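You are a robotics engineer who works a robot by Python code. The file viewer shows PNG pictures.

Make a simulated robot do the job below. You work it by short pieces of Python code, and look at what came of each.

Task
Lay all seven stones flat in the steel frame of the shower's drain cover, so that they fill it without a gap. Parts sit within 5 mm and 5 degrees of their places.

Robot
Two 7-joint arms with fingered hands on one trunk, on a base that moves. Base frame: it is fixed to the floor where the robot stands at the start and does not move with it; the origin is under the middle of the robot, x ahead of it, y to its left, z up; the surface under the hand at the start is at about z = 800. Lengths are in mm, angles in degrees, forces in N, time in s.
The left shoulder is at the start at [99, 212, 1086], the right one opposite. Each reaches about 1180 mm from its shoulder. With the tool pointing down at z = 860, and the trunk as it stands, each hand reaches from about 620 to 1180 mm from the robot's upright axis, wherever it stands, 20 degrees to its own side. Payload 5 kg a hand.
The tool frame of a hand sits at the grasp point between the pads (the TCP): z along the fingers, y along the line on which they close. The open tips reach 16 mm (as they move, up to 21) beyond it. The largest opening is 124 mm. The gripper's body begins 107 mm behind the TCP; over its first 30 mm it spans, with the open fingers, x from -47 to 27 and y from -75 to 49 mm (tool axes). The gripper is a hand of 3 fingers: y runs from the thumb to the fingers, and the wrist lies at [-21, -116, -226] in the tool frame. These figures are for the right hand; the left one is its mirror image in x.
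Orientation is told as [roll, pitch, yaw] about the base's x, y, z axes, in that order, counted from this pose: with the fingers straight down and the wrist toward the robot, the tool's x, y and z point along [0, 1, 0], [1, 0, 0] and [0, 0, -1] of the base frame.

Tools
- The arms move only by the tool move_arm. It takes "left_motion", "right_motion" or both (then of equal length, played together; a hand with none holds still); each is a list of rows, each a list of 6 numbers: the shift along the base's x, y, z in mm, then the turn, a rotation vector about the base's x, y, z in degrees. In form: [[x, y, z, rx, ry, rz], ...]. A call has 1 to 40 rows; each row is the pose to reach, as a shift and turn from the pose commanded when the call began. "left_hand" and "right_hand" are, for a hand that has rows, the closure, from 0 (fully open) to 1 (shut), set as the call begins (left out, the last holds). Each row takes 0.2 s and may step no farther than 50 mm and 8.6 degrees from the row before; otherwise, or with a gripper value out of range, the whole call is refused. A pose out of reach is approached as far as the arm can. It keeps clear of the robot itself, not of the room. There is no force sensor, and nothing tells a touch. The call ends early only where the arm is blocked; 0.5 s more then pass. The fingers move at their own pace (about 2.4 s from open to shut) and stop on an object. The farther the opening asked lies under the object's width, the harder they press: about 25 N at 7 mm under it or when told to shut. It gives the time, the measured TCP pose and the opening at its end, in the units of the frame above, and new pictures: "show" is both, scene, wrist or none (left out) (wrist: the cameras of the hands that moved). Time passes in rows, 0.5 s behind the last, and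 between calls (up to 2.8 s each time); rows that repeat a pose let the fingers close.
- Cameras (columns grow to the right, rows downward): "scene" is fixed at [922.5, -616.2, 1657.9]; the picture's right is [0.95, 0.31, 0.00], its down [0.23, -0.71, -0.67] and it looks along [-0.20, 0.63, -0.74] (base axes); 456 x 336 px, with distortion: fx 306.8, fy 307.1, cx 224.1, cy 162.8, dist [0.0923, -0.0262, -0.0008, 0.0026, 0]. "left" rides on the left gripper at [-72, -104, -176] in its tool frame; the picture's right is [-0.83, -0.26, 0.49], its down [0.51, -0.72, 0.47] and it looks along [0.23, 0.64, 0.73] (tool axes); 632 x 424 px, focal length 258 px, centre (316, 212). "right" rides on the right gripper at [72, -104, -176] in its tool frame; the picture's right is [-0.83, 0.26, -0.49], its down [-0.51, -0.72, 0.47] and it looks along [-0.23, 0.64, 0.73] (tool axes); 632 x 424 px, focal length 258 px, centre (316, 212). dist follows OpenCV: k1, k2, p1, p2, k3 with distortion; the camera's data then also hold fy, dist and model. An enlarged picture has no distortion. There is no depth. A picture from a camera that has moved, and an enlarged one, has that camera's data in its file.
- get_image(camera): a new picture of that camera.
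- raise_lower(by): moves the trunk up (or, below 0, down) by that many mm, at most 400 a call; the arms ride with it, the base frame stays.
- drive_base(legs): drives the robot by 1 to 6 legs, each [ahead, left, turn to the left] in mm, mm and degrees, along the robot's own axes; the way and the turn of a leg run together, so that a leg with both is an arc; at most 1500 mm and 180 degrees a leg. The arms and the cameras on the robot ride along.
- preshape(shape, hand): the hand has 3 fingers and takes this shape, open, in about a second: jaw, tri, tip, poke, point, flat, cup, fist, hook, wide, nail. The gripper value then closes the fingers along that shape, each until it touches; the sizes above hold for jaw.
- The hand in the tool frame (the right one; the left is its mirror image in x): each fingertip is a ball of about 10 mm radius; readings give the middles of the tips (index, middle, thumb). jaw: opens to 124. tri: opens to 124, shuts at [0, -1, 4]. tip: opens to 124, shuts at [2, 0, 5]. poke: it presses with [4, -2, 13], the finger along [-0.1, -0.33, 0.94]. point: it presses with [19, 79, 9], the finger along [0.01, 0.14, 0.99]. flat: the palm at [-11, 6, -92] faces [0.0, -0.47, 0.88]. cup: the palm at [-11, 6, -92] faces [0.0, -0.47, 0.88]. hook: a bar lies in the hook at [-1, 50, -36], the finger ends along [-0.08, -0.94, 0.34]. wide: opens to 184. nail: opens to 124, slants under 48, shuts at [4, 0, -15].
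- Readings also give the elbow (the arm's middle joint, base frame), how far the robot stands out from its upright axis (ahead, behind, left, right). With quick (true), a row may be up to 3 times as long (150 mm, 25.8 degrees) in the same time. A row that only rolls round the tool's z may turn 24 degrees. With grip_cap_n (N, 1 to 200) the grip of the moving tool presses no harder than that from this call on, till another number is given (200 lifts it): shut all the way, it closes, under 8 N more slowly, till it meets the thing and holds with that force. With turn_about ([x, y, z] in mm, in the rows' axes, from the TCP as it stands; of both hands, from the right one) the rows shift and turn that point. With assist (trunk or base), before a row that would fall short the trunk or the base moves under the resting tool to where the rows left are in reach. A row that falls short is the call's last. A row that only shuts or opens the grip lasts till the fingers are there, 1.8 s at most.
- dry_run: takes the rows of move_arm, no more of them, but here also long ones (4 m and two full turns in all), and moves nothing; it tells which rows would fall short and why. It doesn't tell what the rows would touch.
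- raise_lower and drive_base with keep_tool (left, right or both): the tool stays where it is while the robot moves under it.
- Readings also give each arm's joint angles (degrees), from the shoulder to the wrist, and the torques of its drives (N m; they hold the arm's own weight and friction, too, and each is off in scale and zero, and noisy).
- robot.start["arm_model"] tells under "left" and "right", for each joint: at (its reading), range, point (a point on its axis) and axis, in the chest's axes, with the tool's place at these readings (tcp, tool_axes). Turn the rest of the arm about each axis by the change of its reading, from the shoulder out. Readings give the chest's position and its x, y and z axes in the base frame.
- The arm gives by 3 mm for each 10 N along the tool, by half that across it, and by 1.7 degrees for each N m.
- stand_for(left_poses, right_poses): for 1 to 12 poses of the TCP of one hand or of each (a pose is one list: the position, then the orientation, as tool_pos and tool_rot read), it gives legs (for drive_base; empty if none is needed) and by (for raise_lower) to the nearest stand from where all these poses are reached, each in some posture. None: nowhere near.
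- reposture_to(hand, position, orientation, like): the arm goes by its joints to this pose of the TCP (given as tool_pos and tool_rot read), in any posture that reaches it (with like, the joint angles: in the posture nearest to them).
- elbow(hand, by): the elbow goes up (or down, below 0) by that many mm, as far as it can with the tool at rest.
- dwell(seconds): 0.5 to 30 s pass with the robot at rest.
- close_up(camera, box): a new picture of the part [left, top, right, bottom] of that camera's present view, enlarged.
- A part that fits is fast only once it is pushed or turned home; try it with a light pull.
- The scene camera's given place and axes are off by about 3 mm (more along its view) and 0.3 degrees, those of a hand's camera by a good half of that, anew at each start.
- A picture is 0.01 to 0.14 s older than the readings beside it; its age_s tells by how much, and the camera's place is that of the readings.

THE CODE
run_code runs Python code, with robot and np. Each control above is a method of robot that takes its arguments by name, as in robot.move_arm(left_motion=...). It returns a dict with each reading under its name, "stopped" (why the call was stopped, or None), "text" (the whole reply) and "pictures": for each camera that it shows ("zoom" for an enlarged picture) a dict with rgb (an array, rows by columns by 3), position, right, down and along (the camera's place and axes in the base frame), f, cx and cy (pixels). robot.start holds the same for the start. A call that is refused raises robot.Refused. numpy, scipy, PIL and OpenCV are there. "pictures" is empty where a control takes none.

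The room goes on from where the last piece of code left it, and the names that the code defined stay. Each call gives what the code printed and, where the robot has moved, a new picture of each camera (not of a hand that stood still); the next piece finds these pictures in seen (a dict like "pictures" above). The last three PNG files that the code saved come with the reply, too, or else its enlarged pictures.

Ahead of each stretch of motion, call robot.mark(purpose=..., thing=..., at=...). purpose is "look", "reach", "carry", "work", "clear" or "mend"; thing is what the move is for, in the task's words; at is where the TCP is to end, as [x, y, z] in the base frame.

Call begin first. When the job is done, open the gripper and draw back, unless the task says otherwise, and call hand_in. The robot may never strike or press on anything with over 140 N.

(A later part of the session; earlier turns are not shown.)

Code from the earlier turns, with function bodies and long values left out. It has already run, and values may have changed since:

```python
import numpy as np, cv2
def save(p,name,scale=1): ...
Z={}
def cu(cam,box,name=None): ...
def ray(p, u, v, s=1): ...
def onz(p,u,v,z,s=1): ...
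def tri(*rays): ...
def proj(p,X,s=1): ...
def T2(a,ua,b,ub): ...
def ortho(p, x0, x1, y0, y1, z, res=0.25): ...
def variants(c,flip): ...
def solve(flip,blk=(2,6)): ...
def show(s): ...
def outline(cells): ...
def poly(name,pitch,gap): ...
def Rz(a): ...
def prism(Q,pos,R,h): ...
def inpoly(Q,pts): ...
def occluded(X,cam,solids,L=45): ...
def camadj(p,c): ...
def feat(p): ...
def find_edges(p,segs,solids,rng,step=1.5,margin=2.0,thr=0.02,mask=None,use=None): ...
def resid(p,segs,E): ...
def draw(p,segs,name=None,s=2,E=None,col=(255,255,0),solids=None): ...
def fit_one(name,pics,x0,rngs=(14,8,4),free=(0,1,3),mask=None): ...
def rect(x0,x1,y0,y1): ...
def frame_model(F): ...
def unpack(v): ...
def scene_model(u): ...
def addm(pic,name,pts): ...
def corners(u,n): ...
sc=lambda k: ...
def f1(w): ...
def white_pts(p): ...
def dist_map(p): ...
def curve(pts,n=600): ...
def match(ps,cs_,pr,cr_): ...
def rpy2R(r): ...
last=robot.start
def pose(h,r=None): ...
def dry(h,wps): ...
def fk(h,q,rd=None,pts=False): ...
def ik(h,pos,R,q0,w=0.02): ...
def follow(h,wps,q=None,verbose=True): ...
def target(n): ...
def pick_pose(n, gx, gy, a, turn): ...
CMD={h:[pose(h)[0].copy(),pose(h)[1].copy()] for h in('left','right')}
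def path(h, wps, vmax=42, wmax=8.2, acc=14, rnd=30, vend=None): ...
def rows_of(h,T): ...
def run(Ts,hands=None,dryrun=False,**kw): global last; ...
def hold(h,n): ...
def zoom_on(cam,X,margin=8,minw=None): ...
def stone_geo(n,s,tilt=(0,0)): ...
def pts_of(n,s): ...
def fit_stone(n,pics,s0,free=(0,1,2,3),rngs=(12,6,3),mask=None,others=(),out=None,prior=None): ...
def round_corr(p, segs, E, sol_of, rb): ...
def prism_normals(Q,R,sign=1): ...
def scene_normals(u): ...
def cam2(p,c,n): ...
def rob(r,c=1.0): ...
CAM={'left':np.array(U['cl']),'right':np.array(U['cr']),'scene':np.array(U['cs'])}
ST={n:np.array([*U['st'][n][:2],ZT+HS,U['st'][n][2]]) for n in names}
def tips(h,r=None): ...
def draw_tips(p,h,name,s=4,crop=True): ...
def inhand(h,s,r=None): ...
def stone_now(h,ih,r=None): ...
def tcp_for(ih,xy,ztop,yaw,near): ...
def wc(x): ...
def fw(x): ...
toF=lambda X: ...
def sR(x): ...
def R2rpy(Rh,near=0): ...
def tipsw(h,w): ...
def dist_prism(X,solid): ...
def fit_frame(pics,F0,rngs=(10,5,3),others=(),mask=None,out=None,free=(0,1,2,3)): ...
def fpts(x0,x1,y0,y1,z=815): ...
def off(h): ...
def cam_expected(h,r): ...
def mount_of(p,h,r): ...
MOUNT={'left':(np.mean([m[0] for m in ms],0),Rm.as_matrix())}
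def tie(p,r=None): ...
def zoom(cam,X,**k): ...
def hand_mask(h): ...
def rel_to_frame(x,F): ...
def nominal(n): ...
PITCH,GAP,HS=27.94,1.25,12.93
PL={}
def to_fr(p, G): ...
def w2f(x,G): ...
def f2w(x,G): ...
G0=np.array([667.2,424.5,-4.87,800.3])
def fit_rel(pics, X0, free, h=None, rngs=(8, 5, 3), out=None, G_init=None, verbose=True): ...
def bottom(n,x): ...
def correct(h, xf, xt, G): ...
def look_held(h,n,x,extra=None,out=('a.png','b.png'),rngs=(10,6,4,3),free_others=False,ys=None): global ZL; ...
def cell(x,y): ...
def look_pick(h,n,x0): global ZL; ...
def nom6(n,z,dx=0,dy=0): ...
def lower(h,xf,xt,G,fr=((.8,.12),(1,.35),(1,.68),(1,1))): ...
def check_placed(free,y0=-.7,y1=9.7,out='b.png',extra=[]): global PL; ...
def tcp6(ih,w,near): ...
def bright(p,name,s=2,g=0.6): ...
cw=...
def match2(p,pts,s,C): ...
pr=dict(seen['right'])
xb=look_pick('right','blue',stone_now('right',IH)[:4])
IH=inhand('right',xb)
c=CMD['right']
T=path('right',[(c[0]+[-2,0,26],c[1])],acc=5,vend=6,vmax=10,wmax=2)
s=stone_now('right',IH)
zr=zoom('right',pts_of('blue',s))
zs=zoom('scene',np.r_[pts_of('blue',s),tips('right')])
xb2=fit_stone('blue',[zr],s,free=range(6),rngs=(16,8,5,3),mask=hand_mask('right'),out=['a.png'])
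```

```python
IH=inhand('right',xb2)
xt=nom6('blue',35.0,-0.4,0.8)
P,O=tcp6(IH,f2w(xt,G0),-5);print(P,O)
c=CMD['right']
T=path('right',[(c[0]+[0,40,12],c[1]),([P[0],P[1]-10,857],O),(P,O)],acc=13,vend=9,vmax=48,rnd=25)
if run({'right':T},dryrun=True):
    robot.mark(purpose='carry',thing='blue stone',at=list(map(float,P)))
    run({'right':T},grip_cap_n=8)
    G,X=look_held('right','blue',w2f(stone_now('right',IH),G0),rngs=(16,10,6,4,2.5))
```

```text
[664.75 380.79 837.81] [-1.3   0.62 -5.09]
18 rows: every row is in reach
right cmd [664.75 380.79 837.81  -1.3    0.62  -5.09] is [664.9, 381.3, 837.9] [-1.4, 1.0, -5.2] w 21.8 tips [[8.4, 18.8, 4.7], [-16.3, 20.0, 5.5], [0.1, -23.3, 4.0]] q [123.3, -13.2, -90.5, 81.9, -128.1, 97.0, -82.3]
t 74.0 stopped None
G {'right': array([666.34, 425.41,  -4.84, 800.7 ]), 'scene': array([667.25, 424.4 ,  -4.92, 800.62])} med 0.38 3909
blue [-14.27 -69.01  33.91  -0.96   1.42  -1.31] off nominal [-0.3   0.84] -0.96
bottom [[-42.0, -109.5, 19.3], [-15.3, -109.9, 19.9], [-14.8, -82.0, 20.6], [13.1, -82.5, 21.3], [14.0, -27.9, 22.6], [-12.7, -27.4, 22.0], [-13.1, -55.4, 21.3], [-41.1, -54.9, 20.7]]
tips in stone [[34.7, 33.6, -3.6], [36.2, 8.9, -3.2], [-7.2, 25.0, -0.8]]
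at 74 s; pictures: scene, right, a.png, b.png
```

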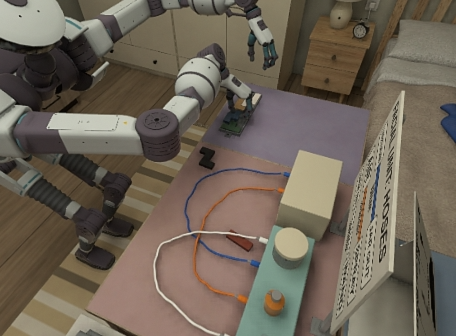

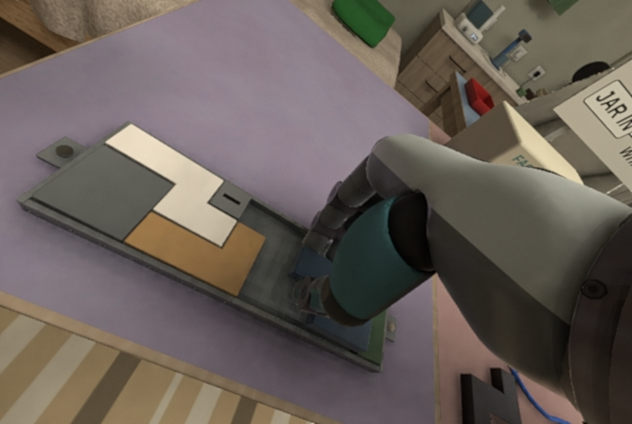

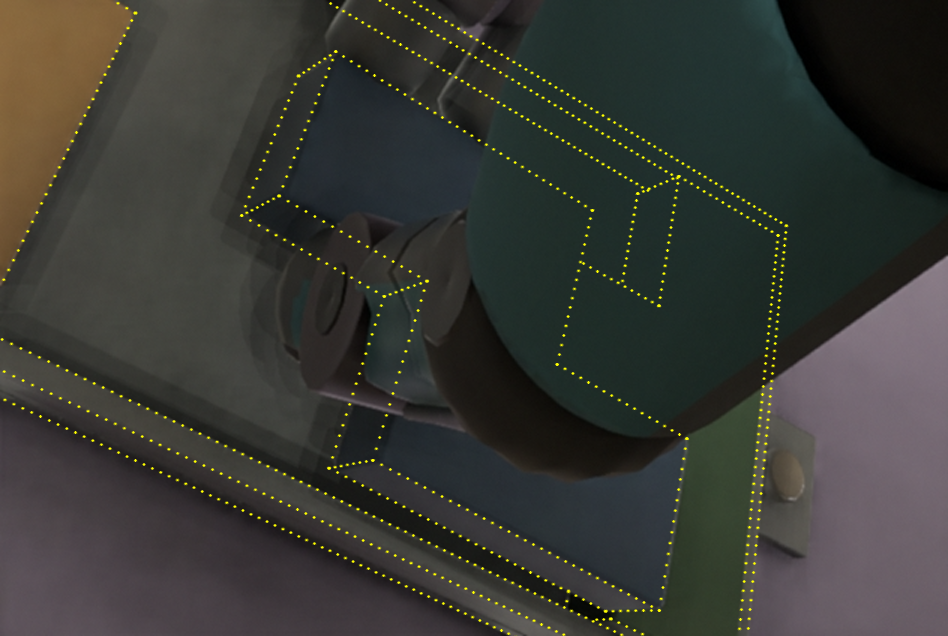

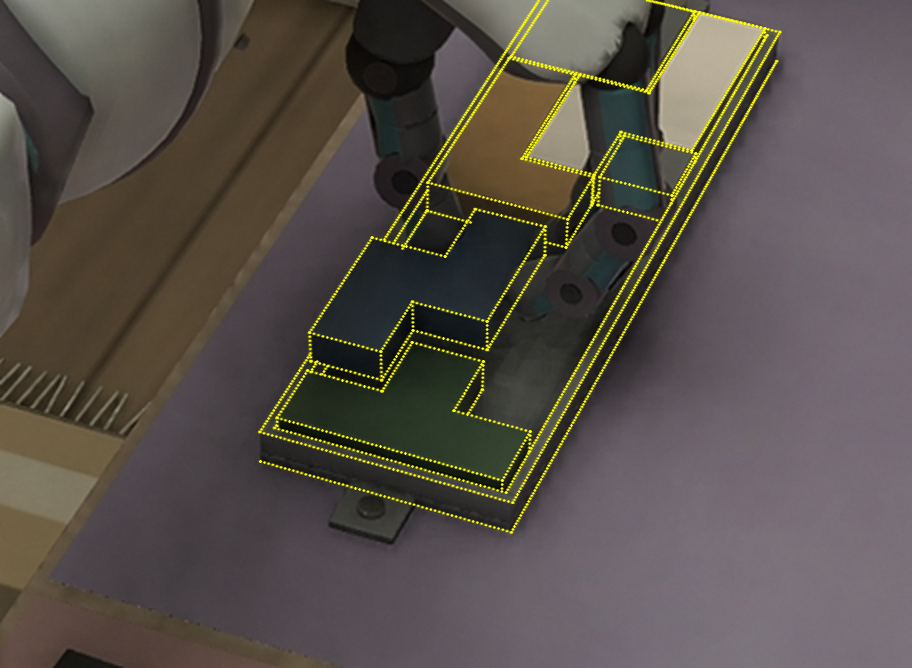

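```python
zl=zoom('left',fpts(-.7,2.7,-.7,6));bright(zl,'c.png',s=1.5,g=.7)
hm_r=hand_mask('right');hm_l=hand_mask('left')
def hand_mask2(h): return lambda p,X,uv:(hm_l if p['cam']=='left' else hm_r)(p,X,uv)
_hm=hand_mask
def hand_mask(h): return lambda p,X,uv:_hm(p['cam'] if p['cam']!='scene' else h)(p,X,uv)
G,X=fit_rel(ZL+[zl],{**PL,'blue':X['blue']},{'blue':range(6),'green':(0,1,3),'orange':(0,1,3)},h='right',rngs=(5,3,2))
print(bottom('blue',X['blue']).round(1).tolist(),bottom('green',X['green']).round(1).tolist())
```

```text
G {'left': array([667.12, 425.37,  -4.79, 800.65]), 'right': array([666.24, 425.42,  -4.85, 800.97]), 'scene': array([667.25, 424.36,  -4.91, 800.62])} med 0.34 5561
blue [-14.39 -69.26  34.18  -0.65   1.71  -1.26] off nominal [-0.42  0.59] -0.65
green [  -0.93 -118.39   17.2   269.65    0.      0.  ] off nominal [-0.93  0.35] -0.35
orange [-21.87  35.38  17.2  179.81   0.     0.  ] off nominal [-0.92  0.45] -0.19
[[-41.9, -109.8, 19.4], [-15.2, -110.1, 20.0], [-14.9, -82.2, 20.8], [13.0, -82.5, 21.5], [13.7, -27.9, 23.1], [-13.0, -27.6, 22.5], [-13.3, -55.5, 21.7], [-41.3, -55.2, 21.1]] [[-14.1, -84.0, 4.3], [-14.2, -112.0, 4.3], [-42.2, -111.8, 4.3], [-42.3, -138.5, 4.3], [40.2, -139.0, 4.3], [40.4, -112.3, 4.3], [12.5, -112.1, 4.3], [12.6, -84.2, 4.3]]
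at 74 s; pictures: c.png
```

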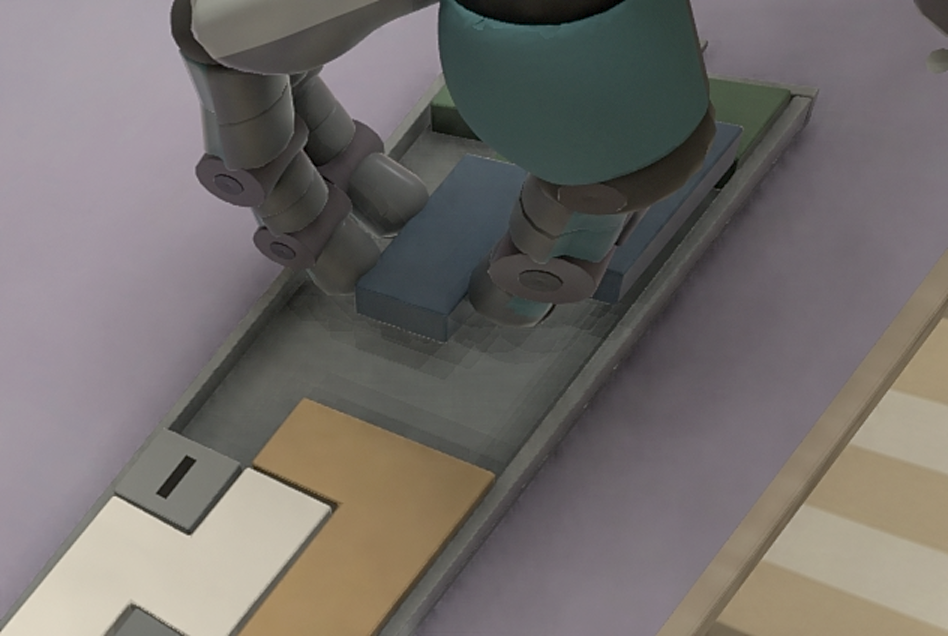

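```python
PL['green']=X['green'].copy()
xt=nom6('blue',24.0,-0.4,0.8)
T=lower('right',X['blue'],xt,G['right'])
robot.mark(purpose='carry',thing='blue stone',at=list(map(float,T[-1][:3]-[0,0,7])))
run({'right':T})
def look3(n,x,y0,y1,free=(),rngs=(7,4,2.5)):
    global ZL
    w=f2w(x,G0);Xw=np.array([g[0] for g in stone_geo(n,w,w[4:])[0]])
    ZL=[zoom('right',Xw),zoom('scene',np.r_[Xw,fpts(-.7,2.7,y0,y1)],margin=2),zoom('left',fpts(-.7,2.7,y0,y1)),zoom('right',fpts(-.7,2.7,y0,y1+2))]
    G,X=fit_rel(ZL,{**PL,n:x},{n:range(6),**{k:(0,1,3) for k in free}},h='right',rngs=rngs,out=['a.png','b.png'])
    bright(ZL[2],'c.png',s=1.5,g=.7)
    for k in (n,*free): print(k,bottom(k,X[k]).round(1).tolist())
    w=f2w(X[n],G['right']);print('tips in stone',((tips('right')-w[:3])@sR(w)).round(1).tolist())
    return G,X
G,X=look3('blue',xt,-.7,5.5)
```

```text
right cmd [664.57 381.27 826.51  -3.01   1.87  -4.47] is [664.6, 380.6, 826.7] [-2.8, 2.0, -4.5] w 21.5 tips [[8.4, 18.8, 4.7], [-16.3, 20.0, 5.5], [-0.2, -23.9, 4.2]] q [122.8, -13.7, -91.1, 80.6, -127.3, 96.6, -84.0]
t 75.3 stopped None
G {'left': array([667.17, 425.41,  -4.8 , 800.44]), 'right': array([666.21, 424.83,  -4.94, 801.22]), 'scene': array([667.27, 424.34,  -4.89, 800.62])} med 0.35 5796
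blue [-14.3  -69.88  23.85   0.52   0.92  -0.38] off nominal [-0.33 -0.03] 0.52
blue [[-41.2, -111.2, 10.1], [-14.5, -111.0, 10.3], [-14.7, -83.0, 10.7], [13.2, -82.8, 10.9], [12.7, -28.2, 11.8], [-14.0, -28.4, 11.6], [-13.7, -56.3, 11.1], [-41.7, -56.6, 11.0]]
tips in stone [[35.3, 33.6, -4.9], [36.5, 8.9, -4.1], [-7.3, 25.1, -2.1]]
at 75 s; pictures: scene, right, a.png, b.png, c.png
```

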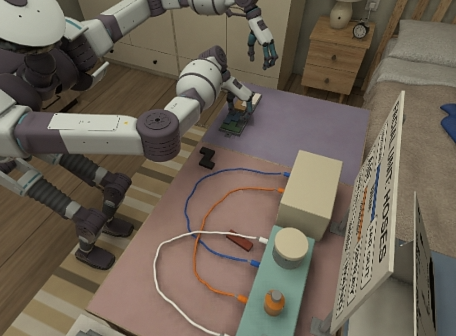

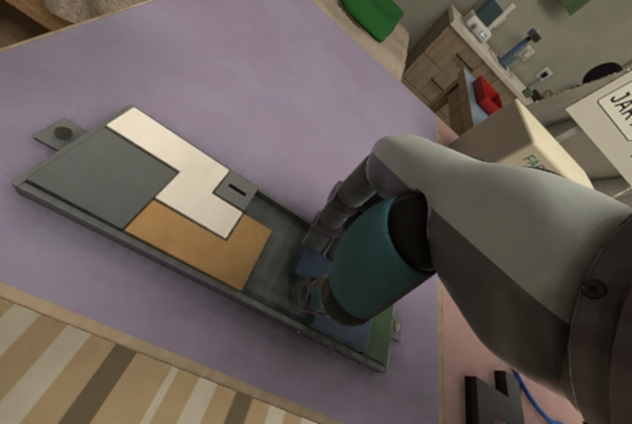

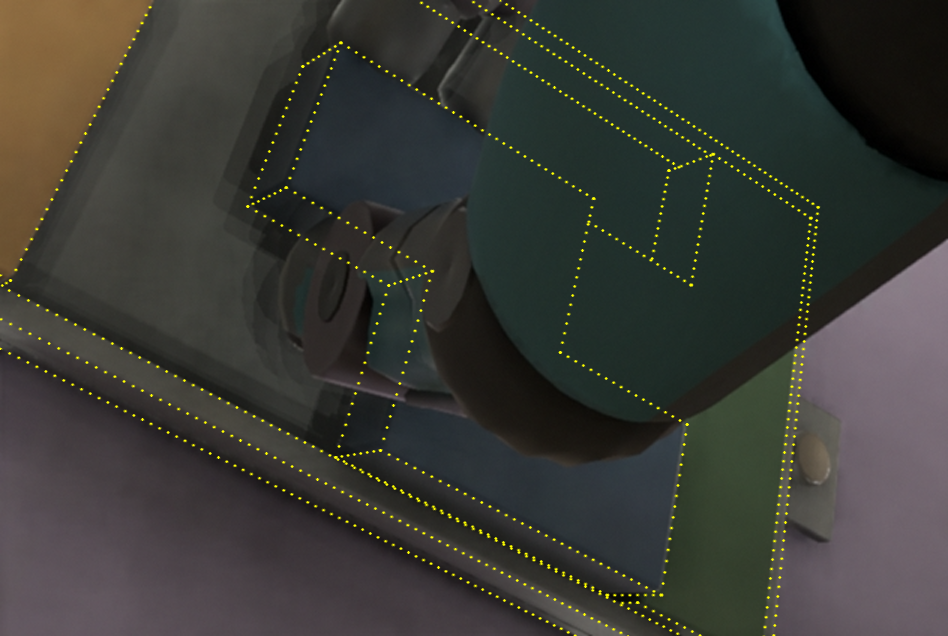

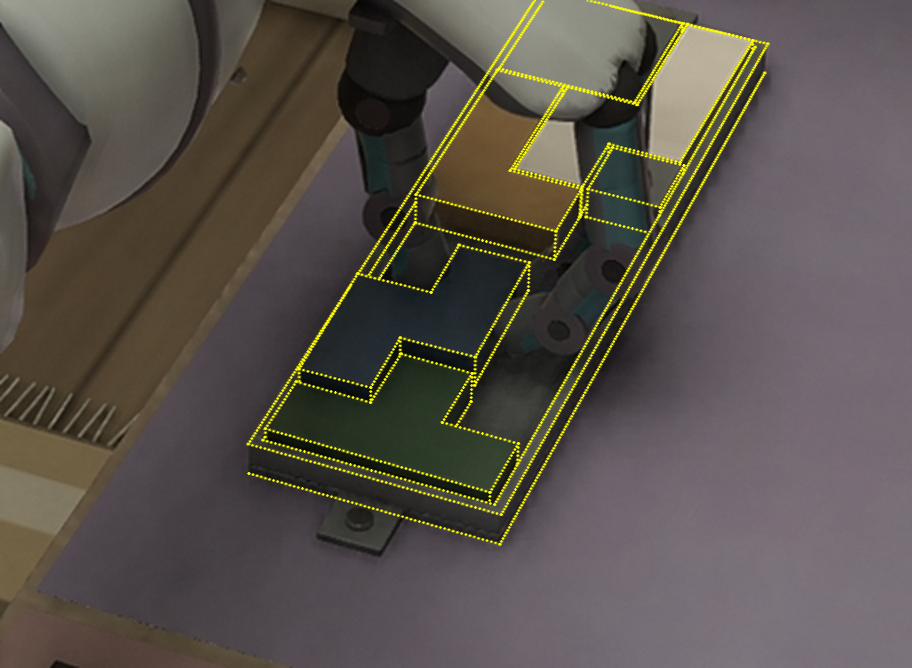

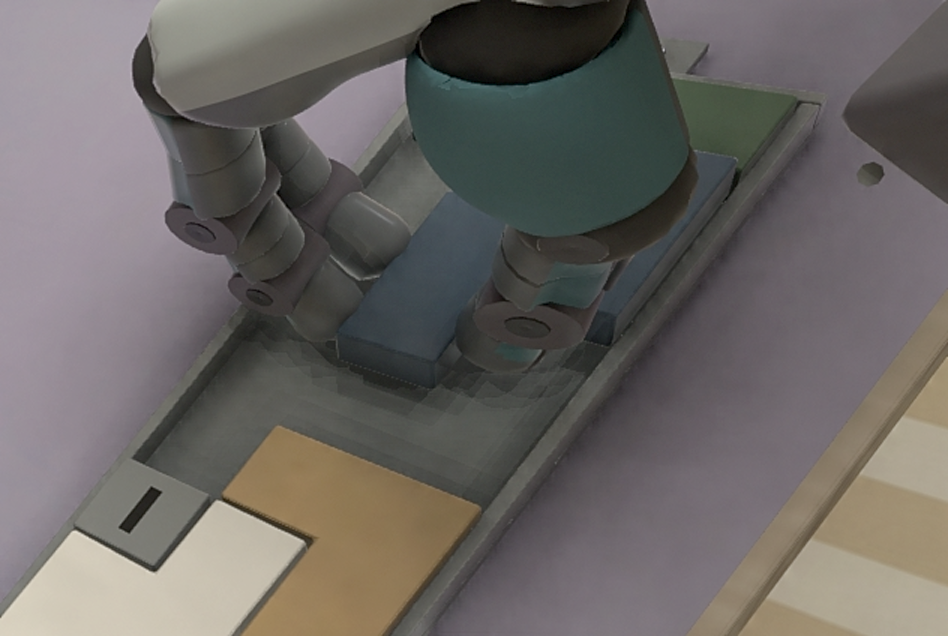

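```python
xt=nom6('blue',17.4,-0.5,-1.7);xt[4]=0.6
P,O=correct('right',X['blue'],xt,G['right']);c=CMD['right']
T=np.array([np.r_[c[0]+(P-c[0])*[a,a,b],c[1]+(O-c[1])*d] for a,b,d in((.1,.45,.6),(.3,.8,1),(1,1,1))])
robot.mark(purpose='carry',thing='blue stone',at=list(map(float,P)))
run({'right':T});print(last['right_joint torques'])
G,X=look3('blue',xt,-.7,5.5,free=('green',))
```

```text
right cmd [664.49 379.46 819.81  -3.33   2.25  -5.  ] is [664.6, 378.8, 821.3] [-3.3, 2.2, -4.9] w 21.9 tips [[8.4, 18.8, 4.7], [-16.3, 20.0, 5.5], [-0.2, -23.9, 4.2]] q [122.6, -13.8, -91.5, 80.2, -127.3, 96.8, -83.8]
t 76.2 stopped None
[32.98, 0.42, 16.15, 1.7, -0.95, 0.24, -0.16]
G {'left': array([667.12, 425.38,  -4.79, 800.46]), 'right': array([666.55, 424.56,  -4.86, 801.41]), 'scene': array([667.18, 424.3 ,  -4.93, 800.62])} med 0.36 5695
blue [-14.47 -71.25  18.4    0.27   0.58  -0.22] off nominal [-0.5 -1.4] 0.27
green [  -0.75 -119.06   17.2   269.96    0.      0.  ] off nominal [-0.75 -0.32] -0.04
blue [[-41.5, -112.5, 4.9], [-14.8, -112.4, 5.1], [-15.0, -84.5, 5.3], [13.0, -84.3, 5.4], [12.7, -29.7, 6.0], [-14.0, -29.8, 5.9], [-13.9, -57.8, 5.6], [-41.8, -57.9, 5.5]]
green [[-14.1, -84.8, 4.3], [-14.1, -112.7, 4.3], [-42.0, -112.7, 4.3], [-42.0, -139.4, 4.3], [40.5, -139.4, 4.3], [40.5, -112.7, 4.3], [12.6, -112.7, 4.3], [12.6, -84.8, 4.3]]
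tips in stone [[35.1, 33.4, -4.9], [36.2, 8.7, -4.1], [-7.5, 25.1, -2.0]]
at 76 s; pictures: scene, right, a.png, b.png, c.png
```

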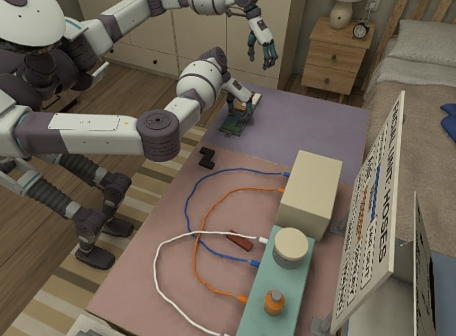

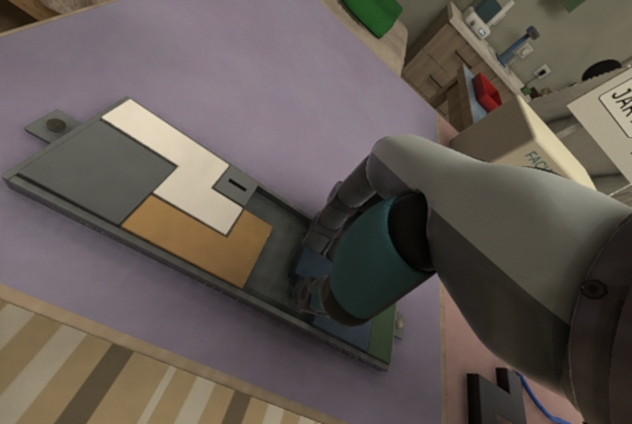

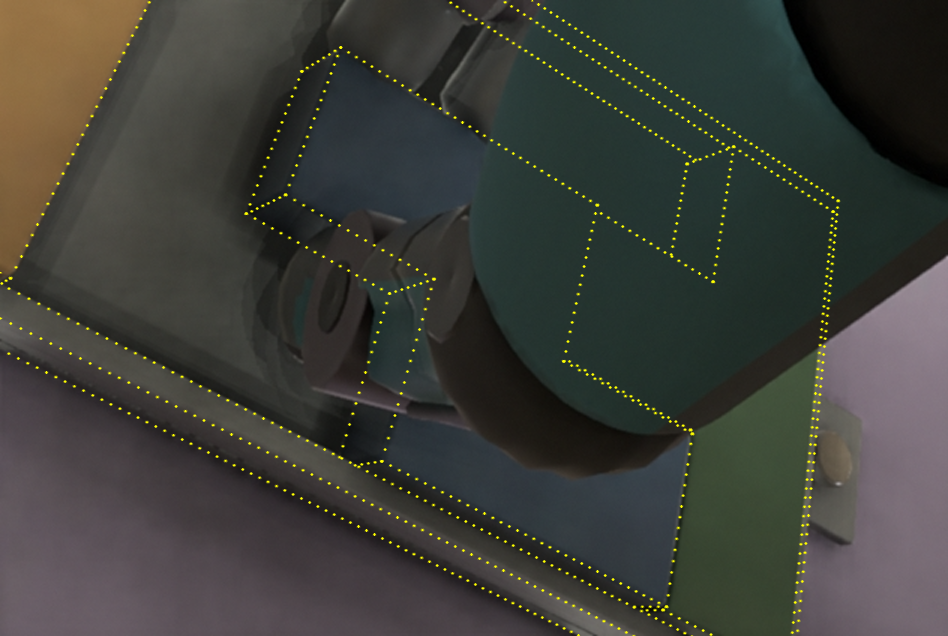

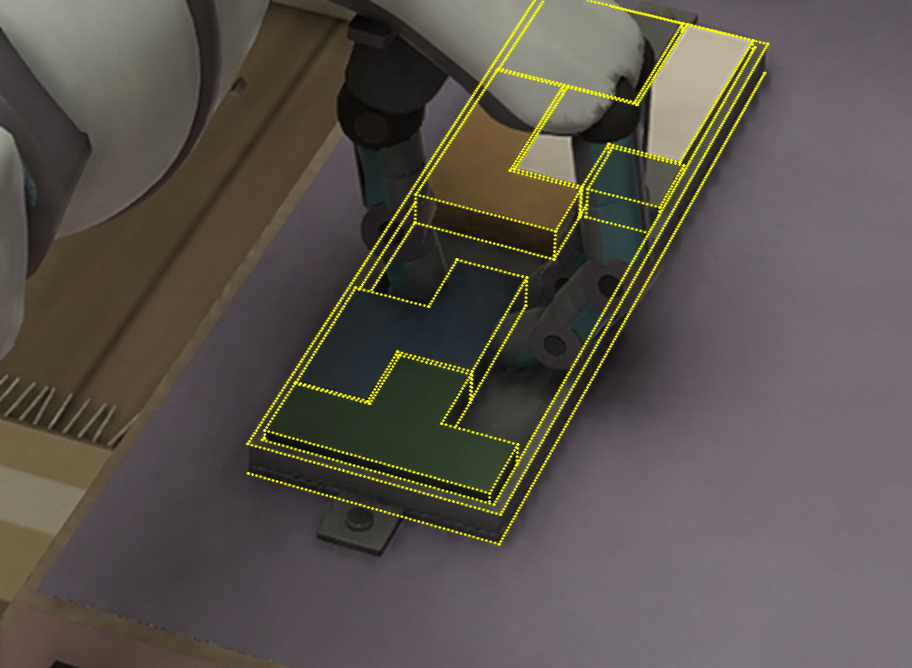

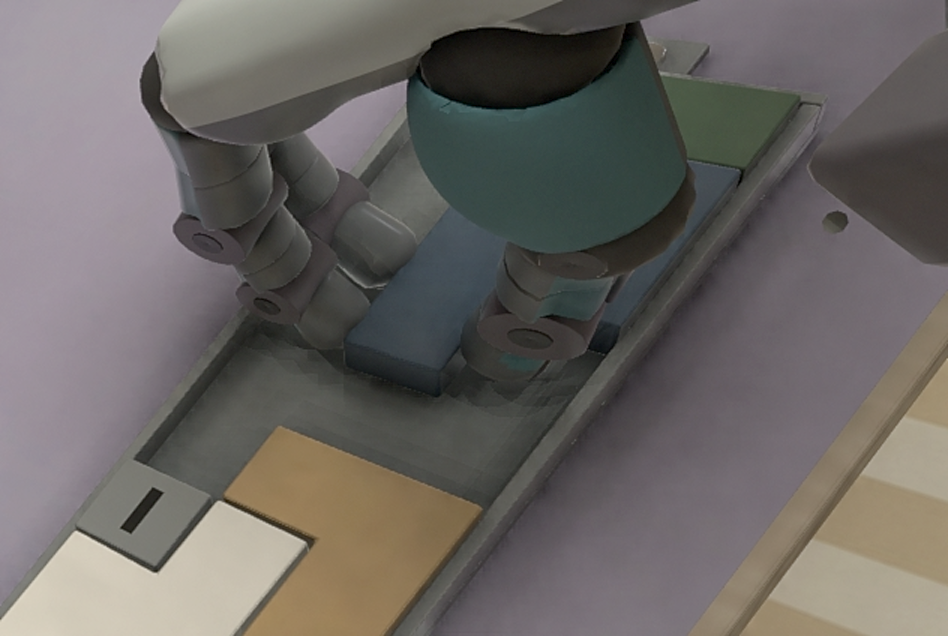

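```python
robot.mark(purpose='clear',thing='blue stone',at=list(map(float,CMD['right'][0])))
run({'right':hold('right',1)},{'right':1-35/124})
xs=X['blue'].copy();xs[2]=17.2;xs[4:]=0;PL['green']=X['green'].copy()
G,X=look3('blue',xs,-.7,5.5,free=('green',))
PL['blue']=X['blue'].copy();PL['blue'][2]=17.2;PL['blue'][4:]=0;PL['green']=X['green'].copy()
cu('scene',[215,140,365,290],'s_box');
save(pr,'pr.png',2)
```

```text
right cmd [664.49 379.46 819.81  -3.33   2.25  -5.  ] is [664.1, 378.3, 821.8] [-3.3, 2.1, -5.0] w 35.4 tips [[7.5, 27.4, 5.0], [-16.5, 27.3, 5.2], [0.6, -29.6, 3.8]] q [122.6, -13.8, -91.5, 80.2, -127.2, 96.9, -83.8]
t 77.5 stopped None
G {'left': array([667.28, 425.57,  -4.81, 800.31]), 'right': array([666.6 , 424.63,  -4.95, 801.52]), 'scene': array([667.18, 424.28,  -4.93, 800.62])} med 0.35 5714
blue [-14.88 -71.75  17.37   0.4    0.37  -0.12] off nominal [-0.91 -1.9 ] 0.4
green [  -0.87 -119.21   17.2   269.97    0.      0.  ] off nominal [-0.87 -0.47] -0.03
blue [[-41.9, -113.1, 4.1], [-15.2, -113.0, 4.2], [-15.4, -85.0, 4.4], [12.6, -84.8, 4.4], [12.2, -30.2, 4.8], [-14.5, -30.4, 4.7], [-14.3, -58.3, 4.5], [-42.3, -58.5, 4.5]]
green [[-14.2, -84.9, 4.3], [-14.2, -112.8, 4.3], [-42.2, -112.8, 4.3], [-42.2, -139.5, 4.3], [40.4, -139.6, 4.3], [40.4, -112.9, 4.3], [12.5, -112.9, 4.3], [12.5, -84.9, 4.3]]
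tips in stone [[43.8, 32.2, -3.8], [43.5, 8.3, -2.5], [-13.2, 25.9, 0.0]]
at 78 s; pictures: scene, right, c.png, s_box.png, pr.png
```

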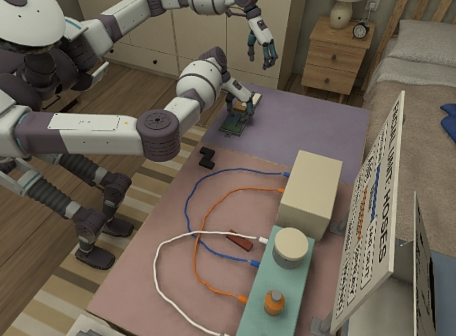

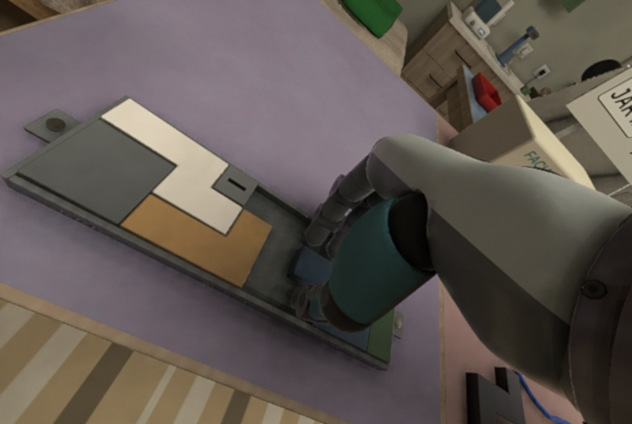

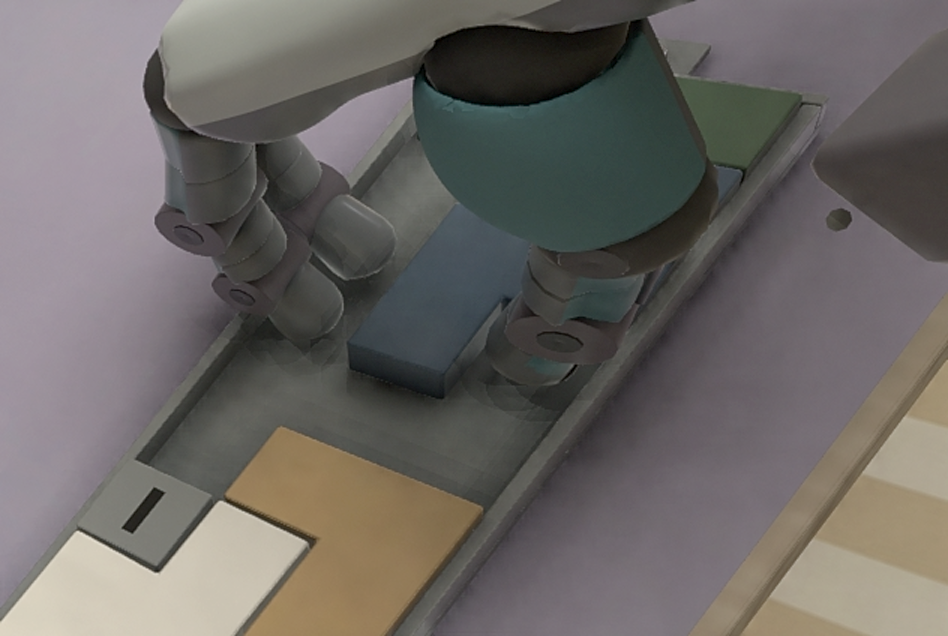

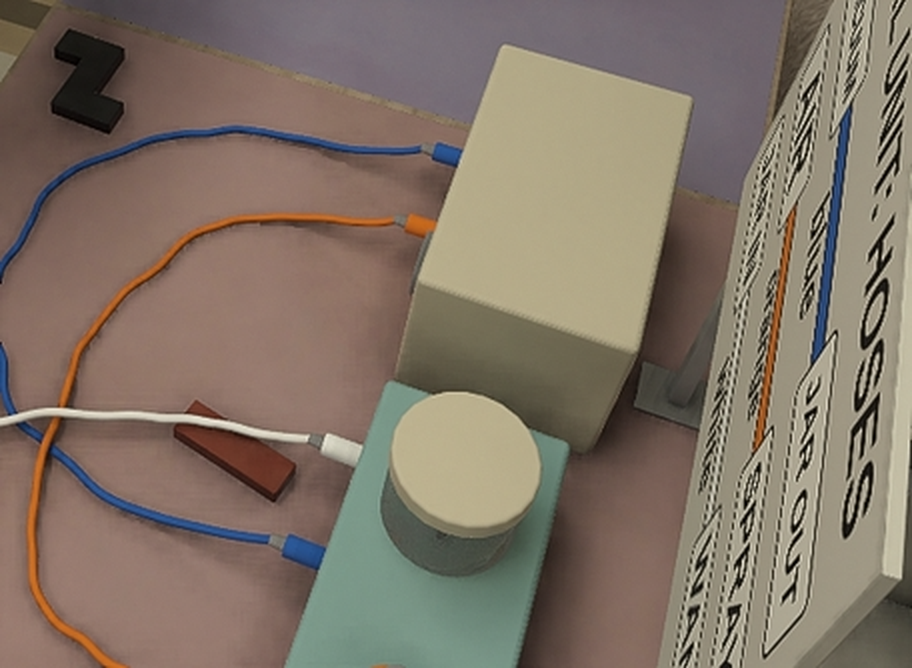

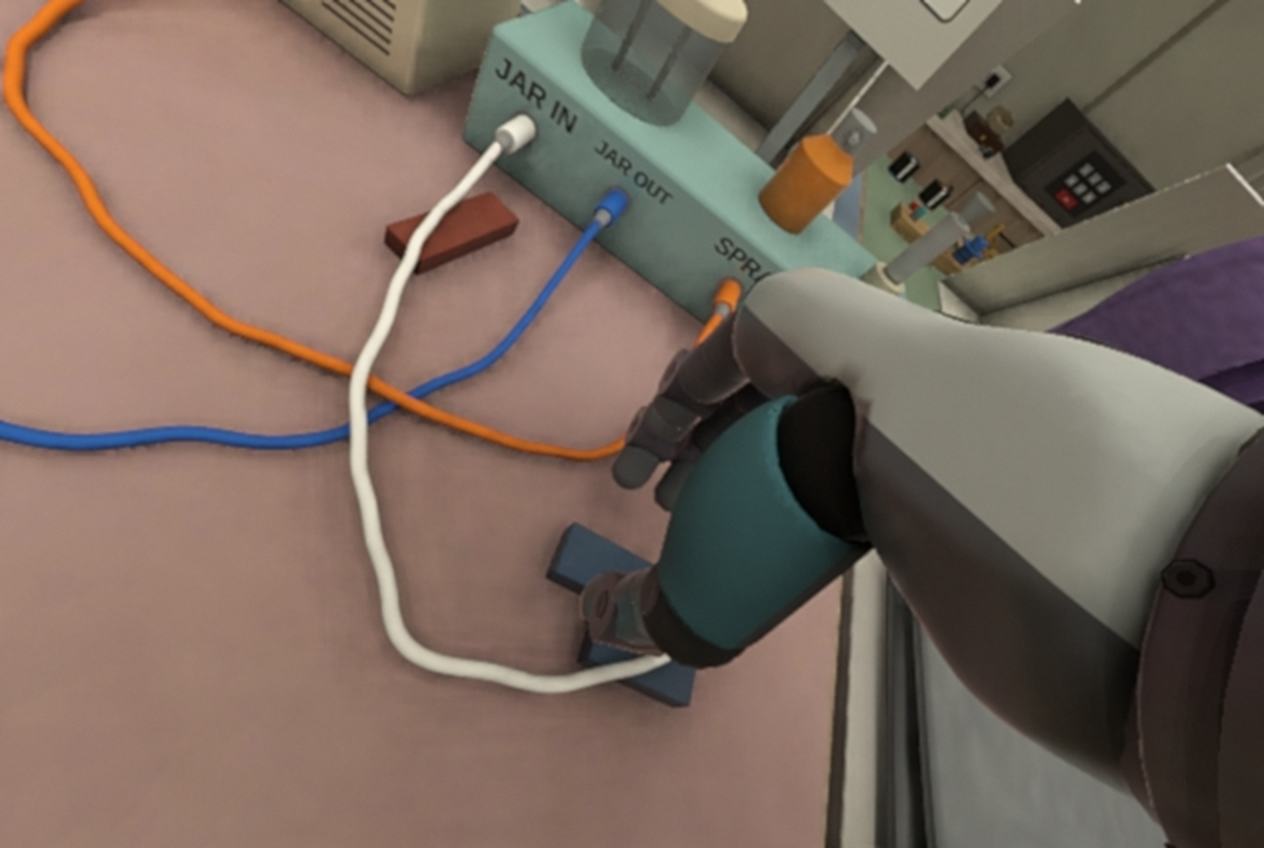

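```python
sb=camadj(Z['s_box'],CAM['scene']);pq_=camadj(pr,CAM['right'])
def TT(a,b): return tri(ray(sb,*a,2),ray(pq_,*b,2))
print('teal top front-left',TT((388,381),(497,24)))
print('teal bottom front-left',onz(pq_,464,139,800.5,2),'bottom right',onz(pq_,700,324,800.5,2))
print('unit bottom front-right',onz(pq_,413,96,800.5,2),onz(pq_,283,3,800.5,2))
p=onz(pq_,413,96,800.5,2)
for z in range(900,980,10): print(z,onz(sb,420,282,z,2),onz(sb,465,458,z,2))
print('white cone',TT((311,439),(497,147)),'plug',TT((342,450),(516,132)))
print('blue cone',TT((270,540),(599,222)),'plug',TT((303,551),(612,205)))
cb=curve([(640,259),(580,250),(520,236),(460,218),(420,197),(385,162),(330,118)],2000)
print('white');HW2=match2(pr,[(495,150),(470,178),(440,208),(422,232),(408,262),(395,292),(382,330),(364,365)],2,cw)
print('blue');HB2=match2(pr,[(597,225),(575,255),(550,288),(525,322),(497,353),(470,371),(430,387)],2,cb)
```

```text
teal top front-left (array([ 916.77, -131.69,  881.27]), [1.1, 1.1])
teal bottom front-left [ 922.64 -128.91  800.5 ] bottom right [ 899.85 -343.8   800.5 ]
unit bottom front-right [930.09 -85.72 800.5 ] [931.83   7.44 800.5 ]
900 [921.9 -64.7 900. ] [ 971.66 -182.22  900.  ]
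910 [921.94 -71.95 910.  ] [ 971.05 -187.92  910.  ]
920 [921.98 -79.2  920.  ] [ 970.43 -193.62  920.  ]
930 [922.02 -86.44 930.  ] [ 969.81 -199.32  930.  ]
940 [922.05 -93.69 940.  ] [ 969.19 -205.02  940.  ]
950 [ 922.09 -100.94  950.  ] [ 968.58 -210.72  950.  ]
960 [ 922.13 -108.19  960.  ] [ 967.96 -216.42  960.  ]
970 [ 922.17 -115.44  970.  ] [ 967.34 -222.12  970.  ]
white cone (array([ 877.33, -164.19,  839.13]), [0.5, 0.5]) plug (array([ 898.54, -166.93,  842.31]), [0.9, 0.9])
blue cone (array([ 870.07, -239.99,  841.67]), [1.0, 1.0]) plug (array([ 891.37, -241.49,  844.07]), [1.2, 1.2])
white
(495, 150) [ 875.53 -163.72  838.  ] 2.4
(470, 178) [ 862.54 -158.55  819.75] 0.0
(440, 208) [ 839.15 -154.09  806.  ] 0.1
(422, 232) [ 804.93 -159.84  813.25] 0.2
(408, 262) [ 776.95 -166.96  816.  ] 0.2
(395, 292) [ 755.48 -172.44  815.  ] 0.2
(382, 330) [ 730.26 -180.51  816.  ] 0.2
(364, 365) [ 708.44 -185.05  816.  ] 0.2
blue
(597, 225) [ 869.37 -239.02  840.  ] 2.0
(575, 255) [ 848.86 -237.05  826.25] 0.1
(550, 288) [ 821.74 -234.7   815.5 ] 0.0
(525, 322) [ 792.23 -232.97  808.75] 0.1
(497, 353) [ 738.56 -231.3   835.25] 0.1
(470, 371) [ 738.71 -223.63  811.75] 0.0
(430, 387) [ 720.29 -212.29  808.75] 0.0
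at 78 s; pictures: none, as the robot has not moved
```

```python
def rl(s,n,x=None):
    x=ST['red'] if x is None else x
    return x[:2]+(Rz(x[3])@[s,n,0])[:2]
def end_pinch(x):
    th=rl(-50.5,4.5,x);ix=rl(49.8,-1.5,x);d=ix-th
    yaw=np.degrees(np.arctan2(d[1],d[0]))-np.degrees(np.arcsin(8/np.linalg.norm(d)))
    return th+(Rz(yaw)@[51.0,0,0])[:2],yaw
pe,ye=end_pinch(ST['red']);print(pe,ye)
c=CMD['right']
T1=path('right',[(c[0]+[0,0,24],c[1])],acc=12,vend=12)
robot.mark(purpose='clear',thing='blue stone',at=list(map(float,T1[-1][:3])))
run({'right':T1})
c=CMD['right']
T=path('right',[(c[0]+[0,-15,30],c[1]),([pe[0]-15,pe[1]+20,892],ye),([*pe,872],ye)],acc=20,vend=9,vmax=48,rnd=30)
if run({'right':T},dryrun=True):
    robot.mark(purpose='reach',thing='red stone',at=[*map(float,pe),872])
    run({'right':T},{'right':1-92/124})
    zr=zoom('right',pts_of('red',ST['red']),margin=45);bright(zr,'c.png',s=1.5,g=.8)
    xr=fit_stone('red',[zr],ST['red'],free=(0,1,3),rngs=(8,5,3),mask=hand_mask('right'),out=['a.png'])
    zs=zoom('scene',np.r_[pts_of('red',ST['red']),tips('right'),[[920,-200,900]]]);bright(zs,'b.png',g=.8)
```

```text
[ 827.33 -173.64] -26.24549684698059
right cmd [664.49 379.46 843.81  -3.33   2.25  -5.  ] is [664.5, 379.1, 843.6] [-3.5, 2.3, -4.9] w 34.5 tips [[9.0, 26.8, 4.9], [-16.5, 27.3, 5.2], [0.6, -29.6, 3.8]] q [123.4, -13.8, -89.6, 80.3, -126.7, 98.4, -84.9]
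t 78.4 stopped None
16 rows: every row is in reach
right cmd [ 827.33 -173.64  872.      0.      0.    -26.25] is [827.1, -173.9, 873.3] [0.1, 0.4, -26.1] w 93.1 tips [[9.0, 56.0, 6.4], [-16.0, 56.1, 4.5], [0.6, -57.0, 3.5]] q [127.1, 43.2, -90.3, 104.5, -125.7, 88.7, -92.2]
t 81.9 stopped None
red fit [ 828.45 -170.6   813.3   -17.96    0.      0.  ] moved [0.31 0.58 0.   0.29 0.   0.  ] med res 0.41 n 273 inl 207
at 82 s; pictures: scene, right, c.png, a.png, b.png
```

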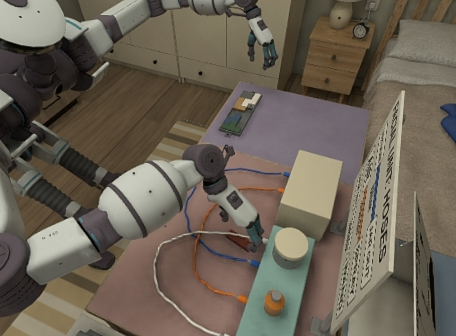

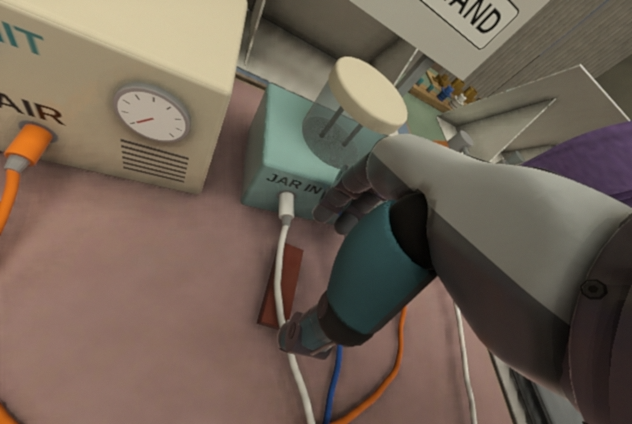

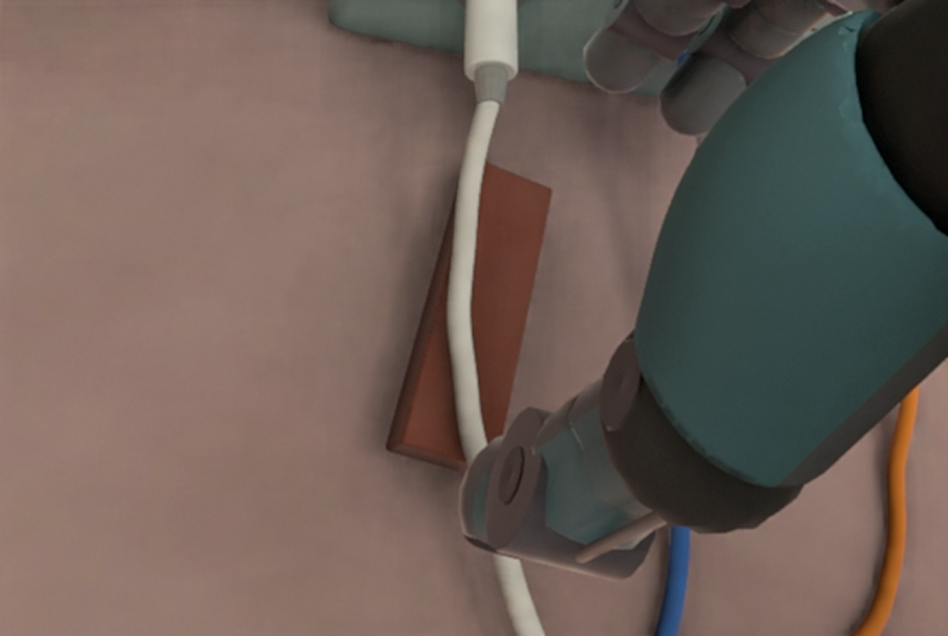

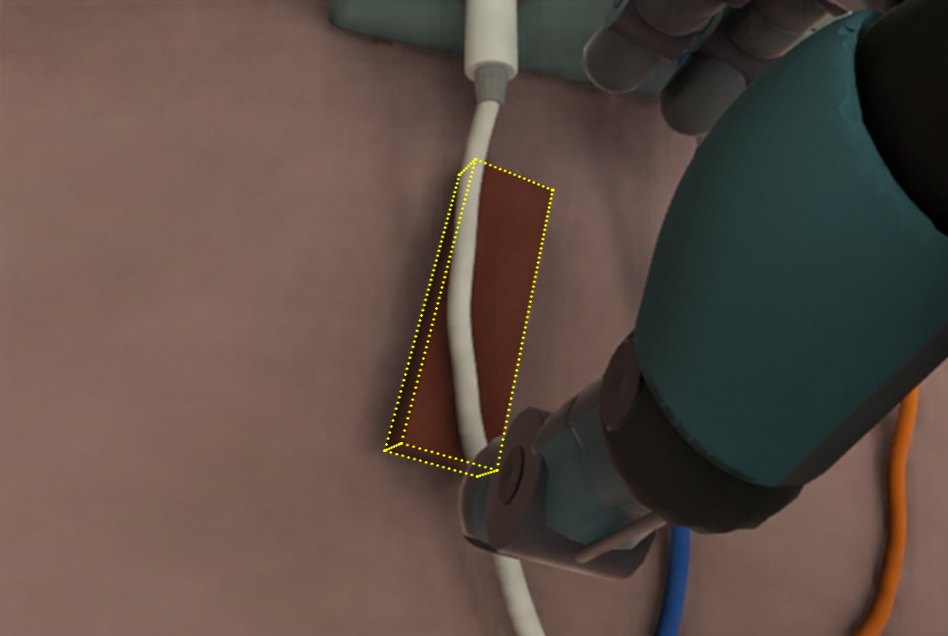

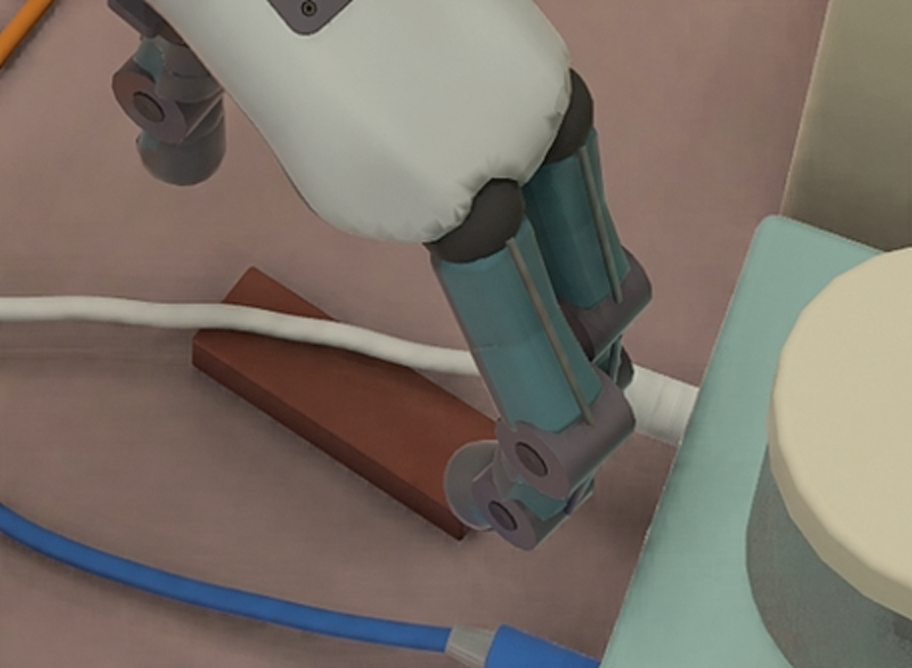

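```python
HW3=match2(zr,[(488,103),(478,145),(468,200),(462,255),(459,305),(463,360),(469,410),(476,445),(510,575),(528,628)],1.5,cw)
zsq=camadj(zs,CAM['scene']);P_,o_=pose('right');Rh=rpy2R(o_)
def on_toolx(u,xt):
    o,d=ray(zsq,*u,2);o=Rh.T@(o-P_);d=Rh.T@d;return o+d*(xt-o[0])/d[0]
print('DIP',on_toolx((503,514),-26),'PIP',on_toolx((530,458),-29),'thumb IP',on_toolx((147,106),-13))
print('plug',tri(ray(camadj(zr,CAM['right']),491,68,1.5),ray(camadj(Z['s_red'],CAM['scene']),656,325,2)))
HWc=np.array([(912,-168,843),(898,-167,842.3),(886,-165.5,841),(876,-164.3,838),(860,-163,828.5),(843,-161.8,821),(821,-161,818),(794,-163.3,816.3),(763,-170.3,815.5),(732,-180,816)]);RW=[8,8,8,4.5,3.3,3.3,3.3,3.3,3.3,3.3]
HBc=np.array([(905,-243,843),(891,-241.5,843),(879,-240.5,842),(869,-239.5,840),(849,-237,826),(822,-235,815.5),(792,-233,809),(773,-232,807),(749,-227,806)]);RBl=[8,8,8,4.5,3.3,3.3,3.3,3.3,3.3]
def dense(H,R):
    t=np.linspace(0,len(H)-1,200);return np.array([np.interp(t,range(len(H)),H[:,k]) for k in range(3)]).T,np.interp(t,range(len(H)),R)
HD=[dense(HWc,RW),dense(HBc,RBl)]
def finger_spheres(w,dip,pip):
    t=tipsw('right',w);S=[]
    for k in range(3):
        sg=1 if k<2 else -1;r=9.5 if k<2 else 10.5
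        a=t[k];b=a+[0,sg*dip[0],-dip[1]] if k<2 else a+[0,-6,-24];c=a+[0,sg*pip[0],-pip[1]] if k<2 else a+[0,-2,-55]
        for u in np.linspace(0,1,5): S+=[(k,a+(b-a)*u,r+u*2.5),(k,b+(c-b)*u,r+2.5+u)]
    return S
def clear(t,w,dip=(9,19),pip=(14,46)):
    Rh=rpy2R(t[3:]);out=np.full((3,3),99.)
    for k,c,r in finger_spheres(w,dip,pip):
        X=t[:3]+Rh@c
        for j,(H,R) in enumerate(HD): out[k,j]=min(out[k,j],(np.linalg.norm(H-X,axis=1)-R-r).min())
        out[k,2]=min(out[k,2],916.8+(X[1]+132)*0.105-X[0]-r) if X[1]<-120 else out[k,2]
    return out.round(1).tolist()
ST['red'][:2]=[828.3,-170.8];ST['red'][3]=-18.2
pe,ye=end_pinch(ST['red'])
for z in (850,835,825,816.5): print(z,clear(np.r_[pe,z,0,0,ye],92))
```

```text
(488, 103) [ 877.68 -164.15  839.  ] 4.7
(478, 145) [ 868.07 -163.71  831.25] 0.2
(468, 200) [ 854.16 -162.65  824.25] 0.1
(462, 255) [ 839.63 -161.67  820.  ] 0.1
(459, 305) [ 826.3  -160.69  818.25] 0.2
(463, 360) [ 811.95 -161.16  817.75] 0.2
(469, 410) [ 799.6  -162.56  816.5 ] 0.1
(476, 445) [ 791.08 -164.03  816.25] 0.1
(510, 575) [ 761.03 -171.11  815.75] 0.1
(528, 628) [ 749.38 -174.83  815.75] 0.1
DIP [-26.    67.59  -9.39] PIP [-29.    74.18 -49.82] thumb IP [-13.   -56.81 -26.96]
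plug (array([ 887.65, -165.73,  840.18]), [0.8, 0.8])
850 [[8.4, 31.0, 3.8], [31.6, 10.7, 11.1], [21.0, 77.7, 99.0]]
835 [[8.2, 27.1, 3.8], [31.1, 5.4, 11.1], [9.7, 72.4, 99.0]]
825 [[8.5, 26.1, 3.8], [31.1, 4.0, 11.1], [5.3, 70.1, 99.0]]
816.5 [[8.8, 25.3, 3.8], [31.3, 3.0, 11.1], [5.2, 69.1, 99.0]]
at 82 s; pictures: none, as the robot has not moved
```

```python
zq=camadj(zr,CAM['right'])
print([onz(zq,*u,800.5,1.5).round(1) for u in [(345,30),(400,42),(455,54),(540,73),(580,81),(655,96)]])
z2=zoom('right',np.array([[915,-125,800],[915,-125,885],[905,-230,800],[905,-230,885]]),margin=10);bright(z2,'a.png',s=1.5,g=.9)
print([onz(zsq,*u,881.3,2).round(1) for u in [(762,222),(720,335),(680,445),(640,560),(605,660)]])
print('index PIP back',on_toolx((651,290),18),on_toolx((634,420),-6))
```

```text
[array([ 918.1, -134.6,  800.5]), array([ 916.6, -152.7,  800.5]), array([ 915.1, -171.8,  800.5]), array([ 912.3, -203.5,  800.5]), array([ 911.3, -219.5,  800.5]), array([ 909.3, -251.5,  800.5])]
[array([ 916.6, -135. ,  881.3]), array([ 913.4, -167.6,  881.3]), array([ 910.6, -197.8,  881.3]), array([ 908.2, -227.9,  881.3]), array([ 906.2, -253.1,  881.3])]
index PIP back [ 18.    68.89 -55.32] [ -6.    84.41 -48.85]
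at 82 s; pictures: a.png
```

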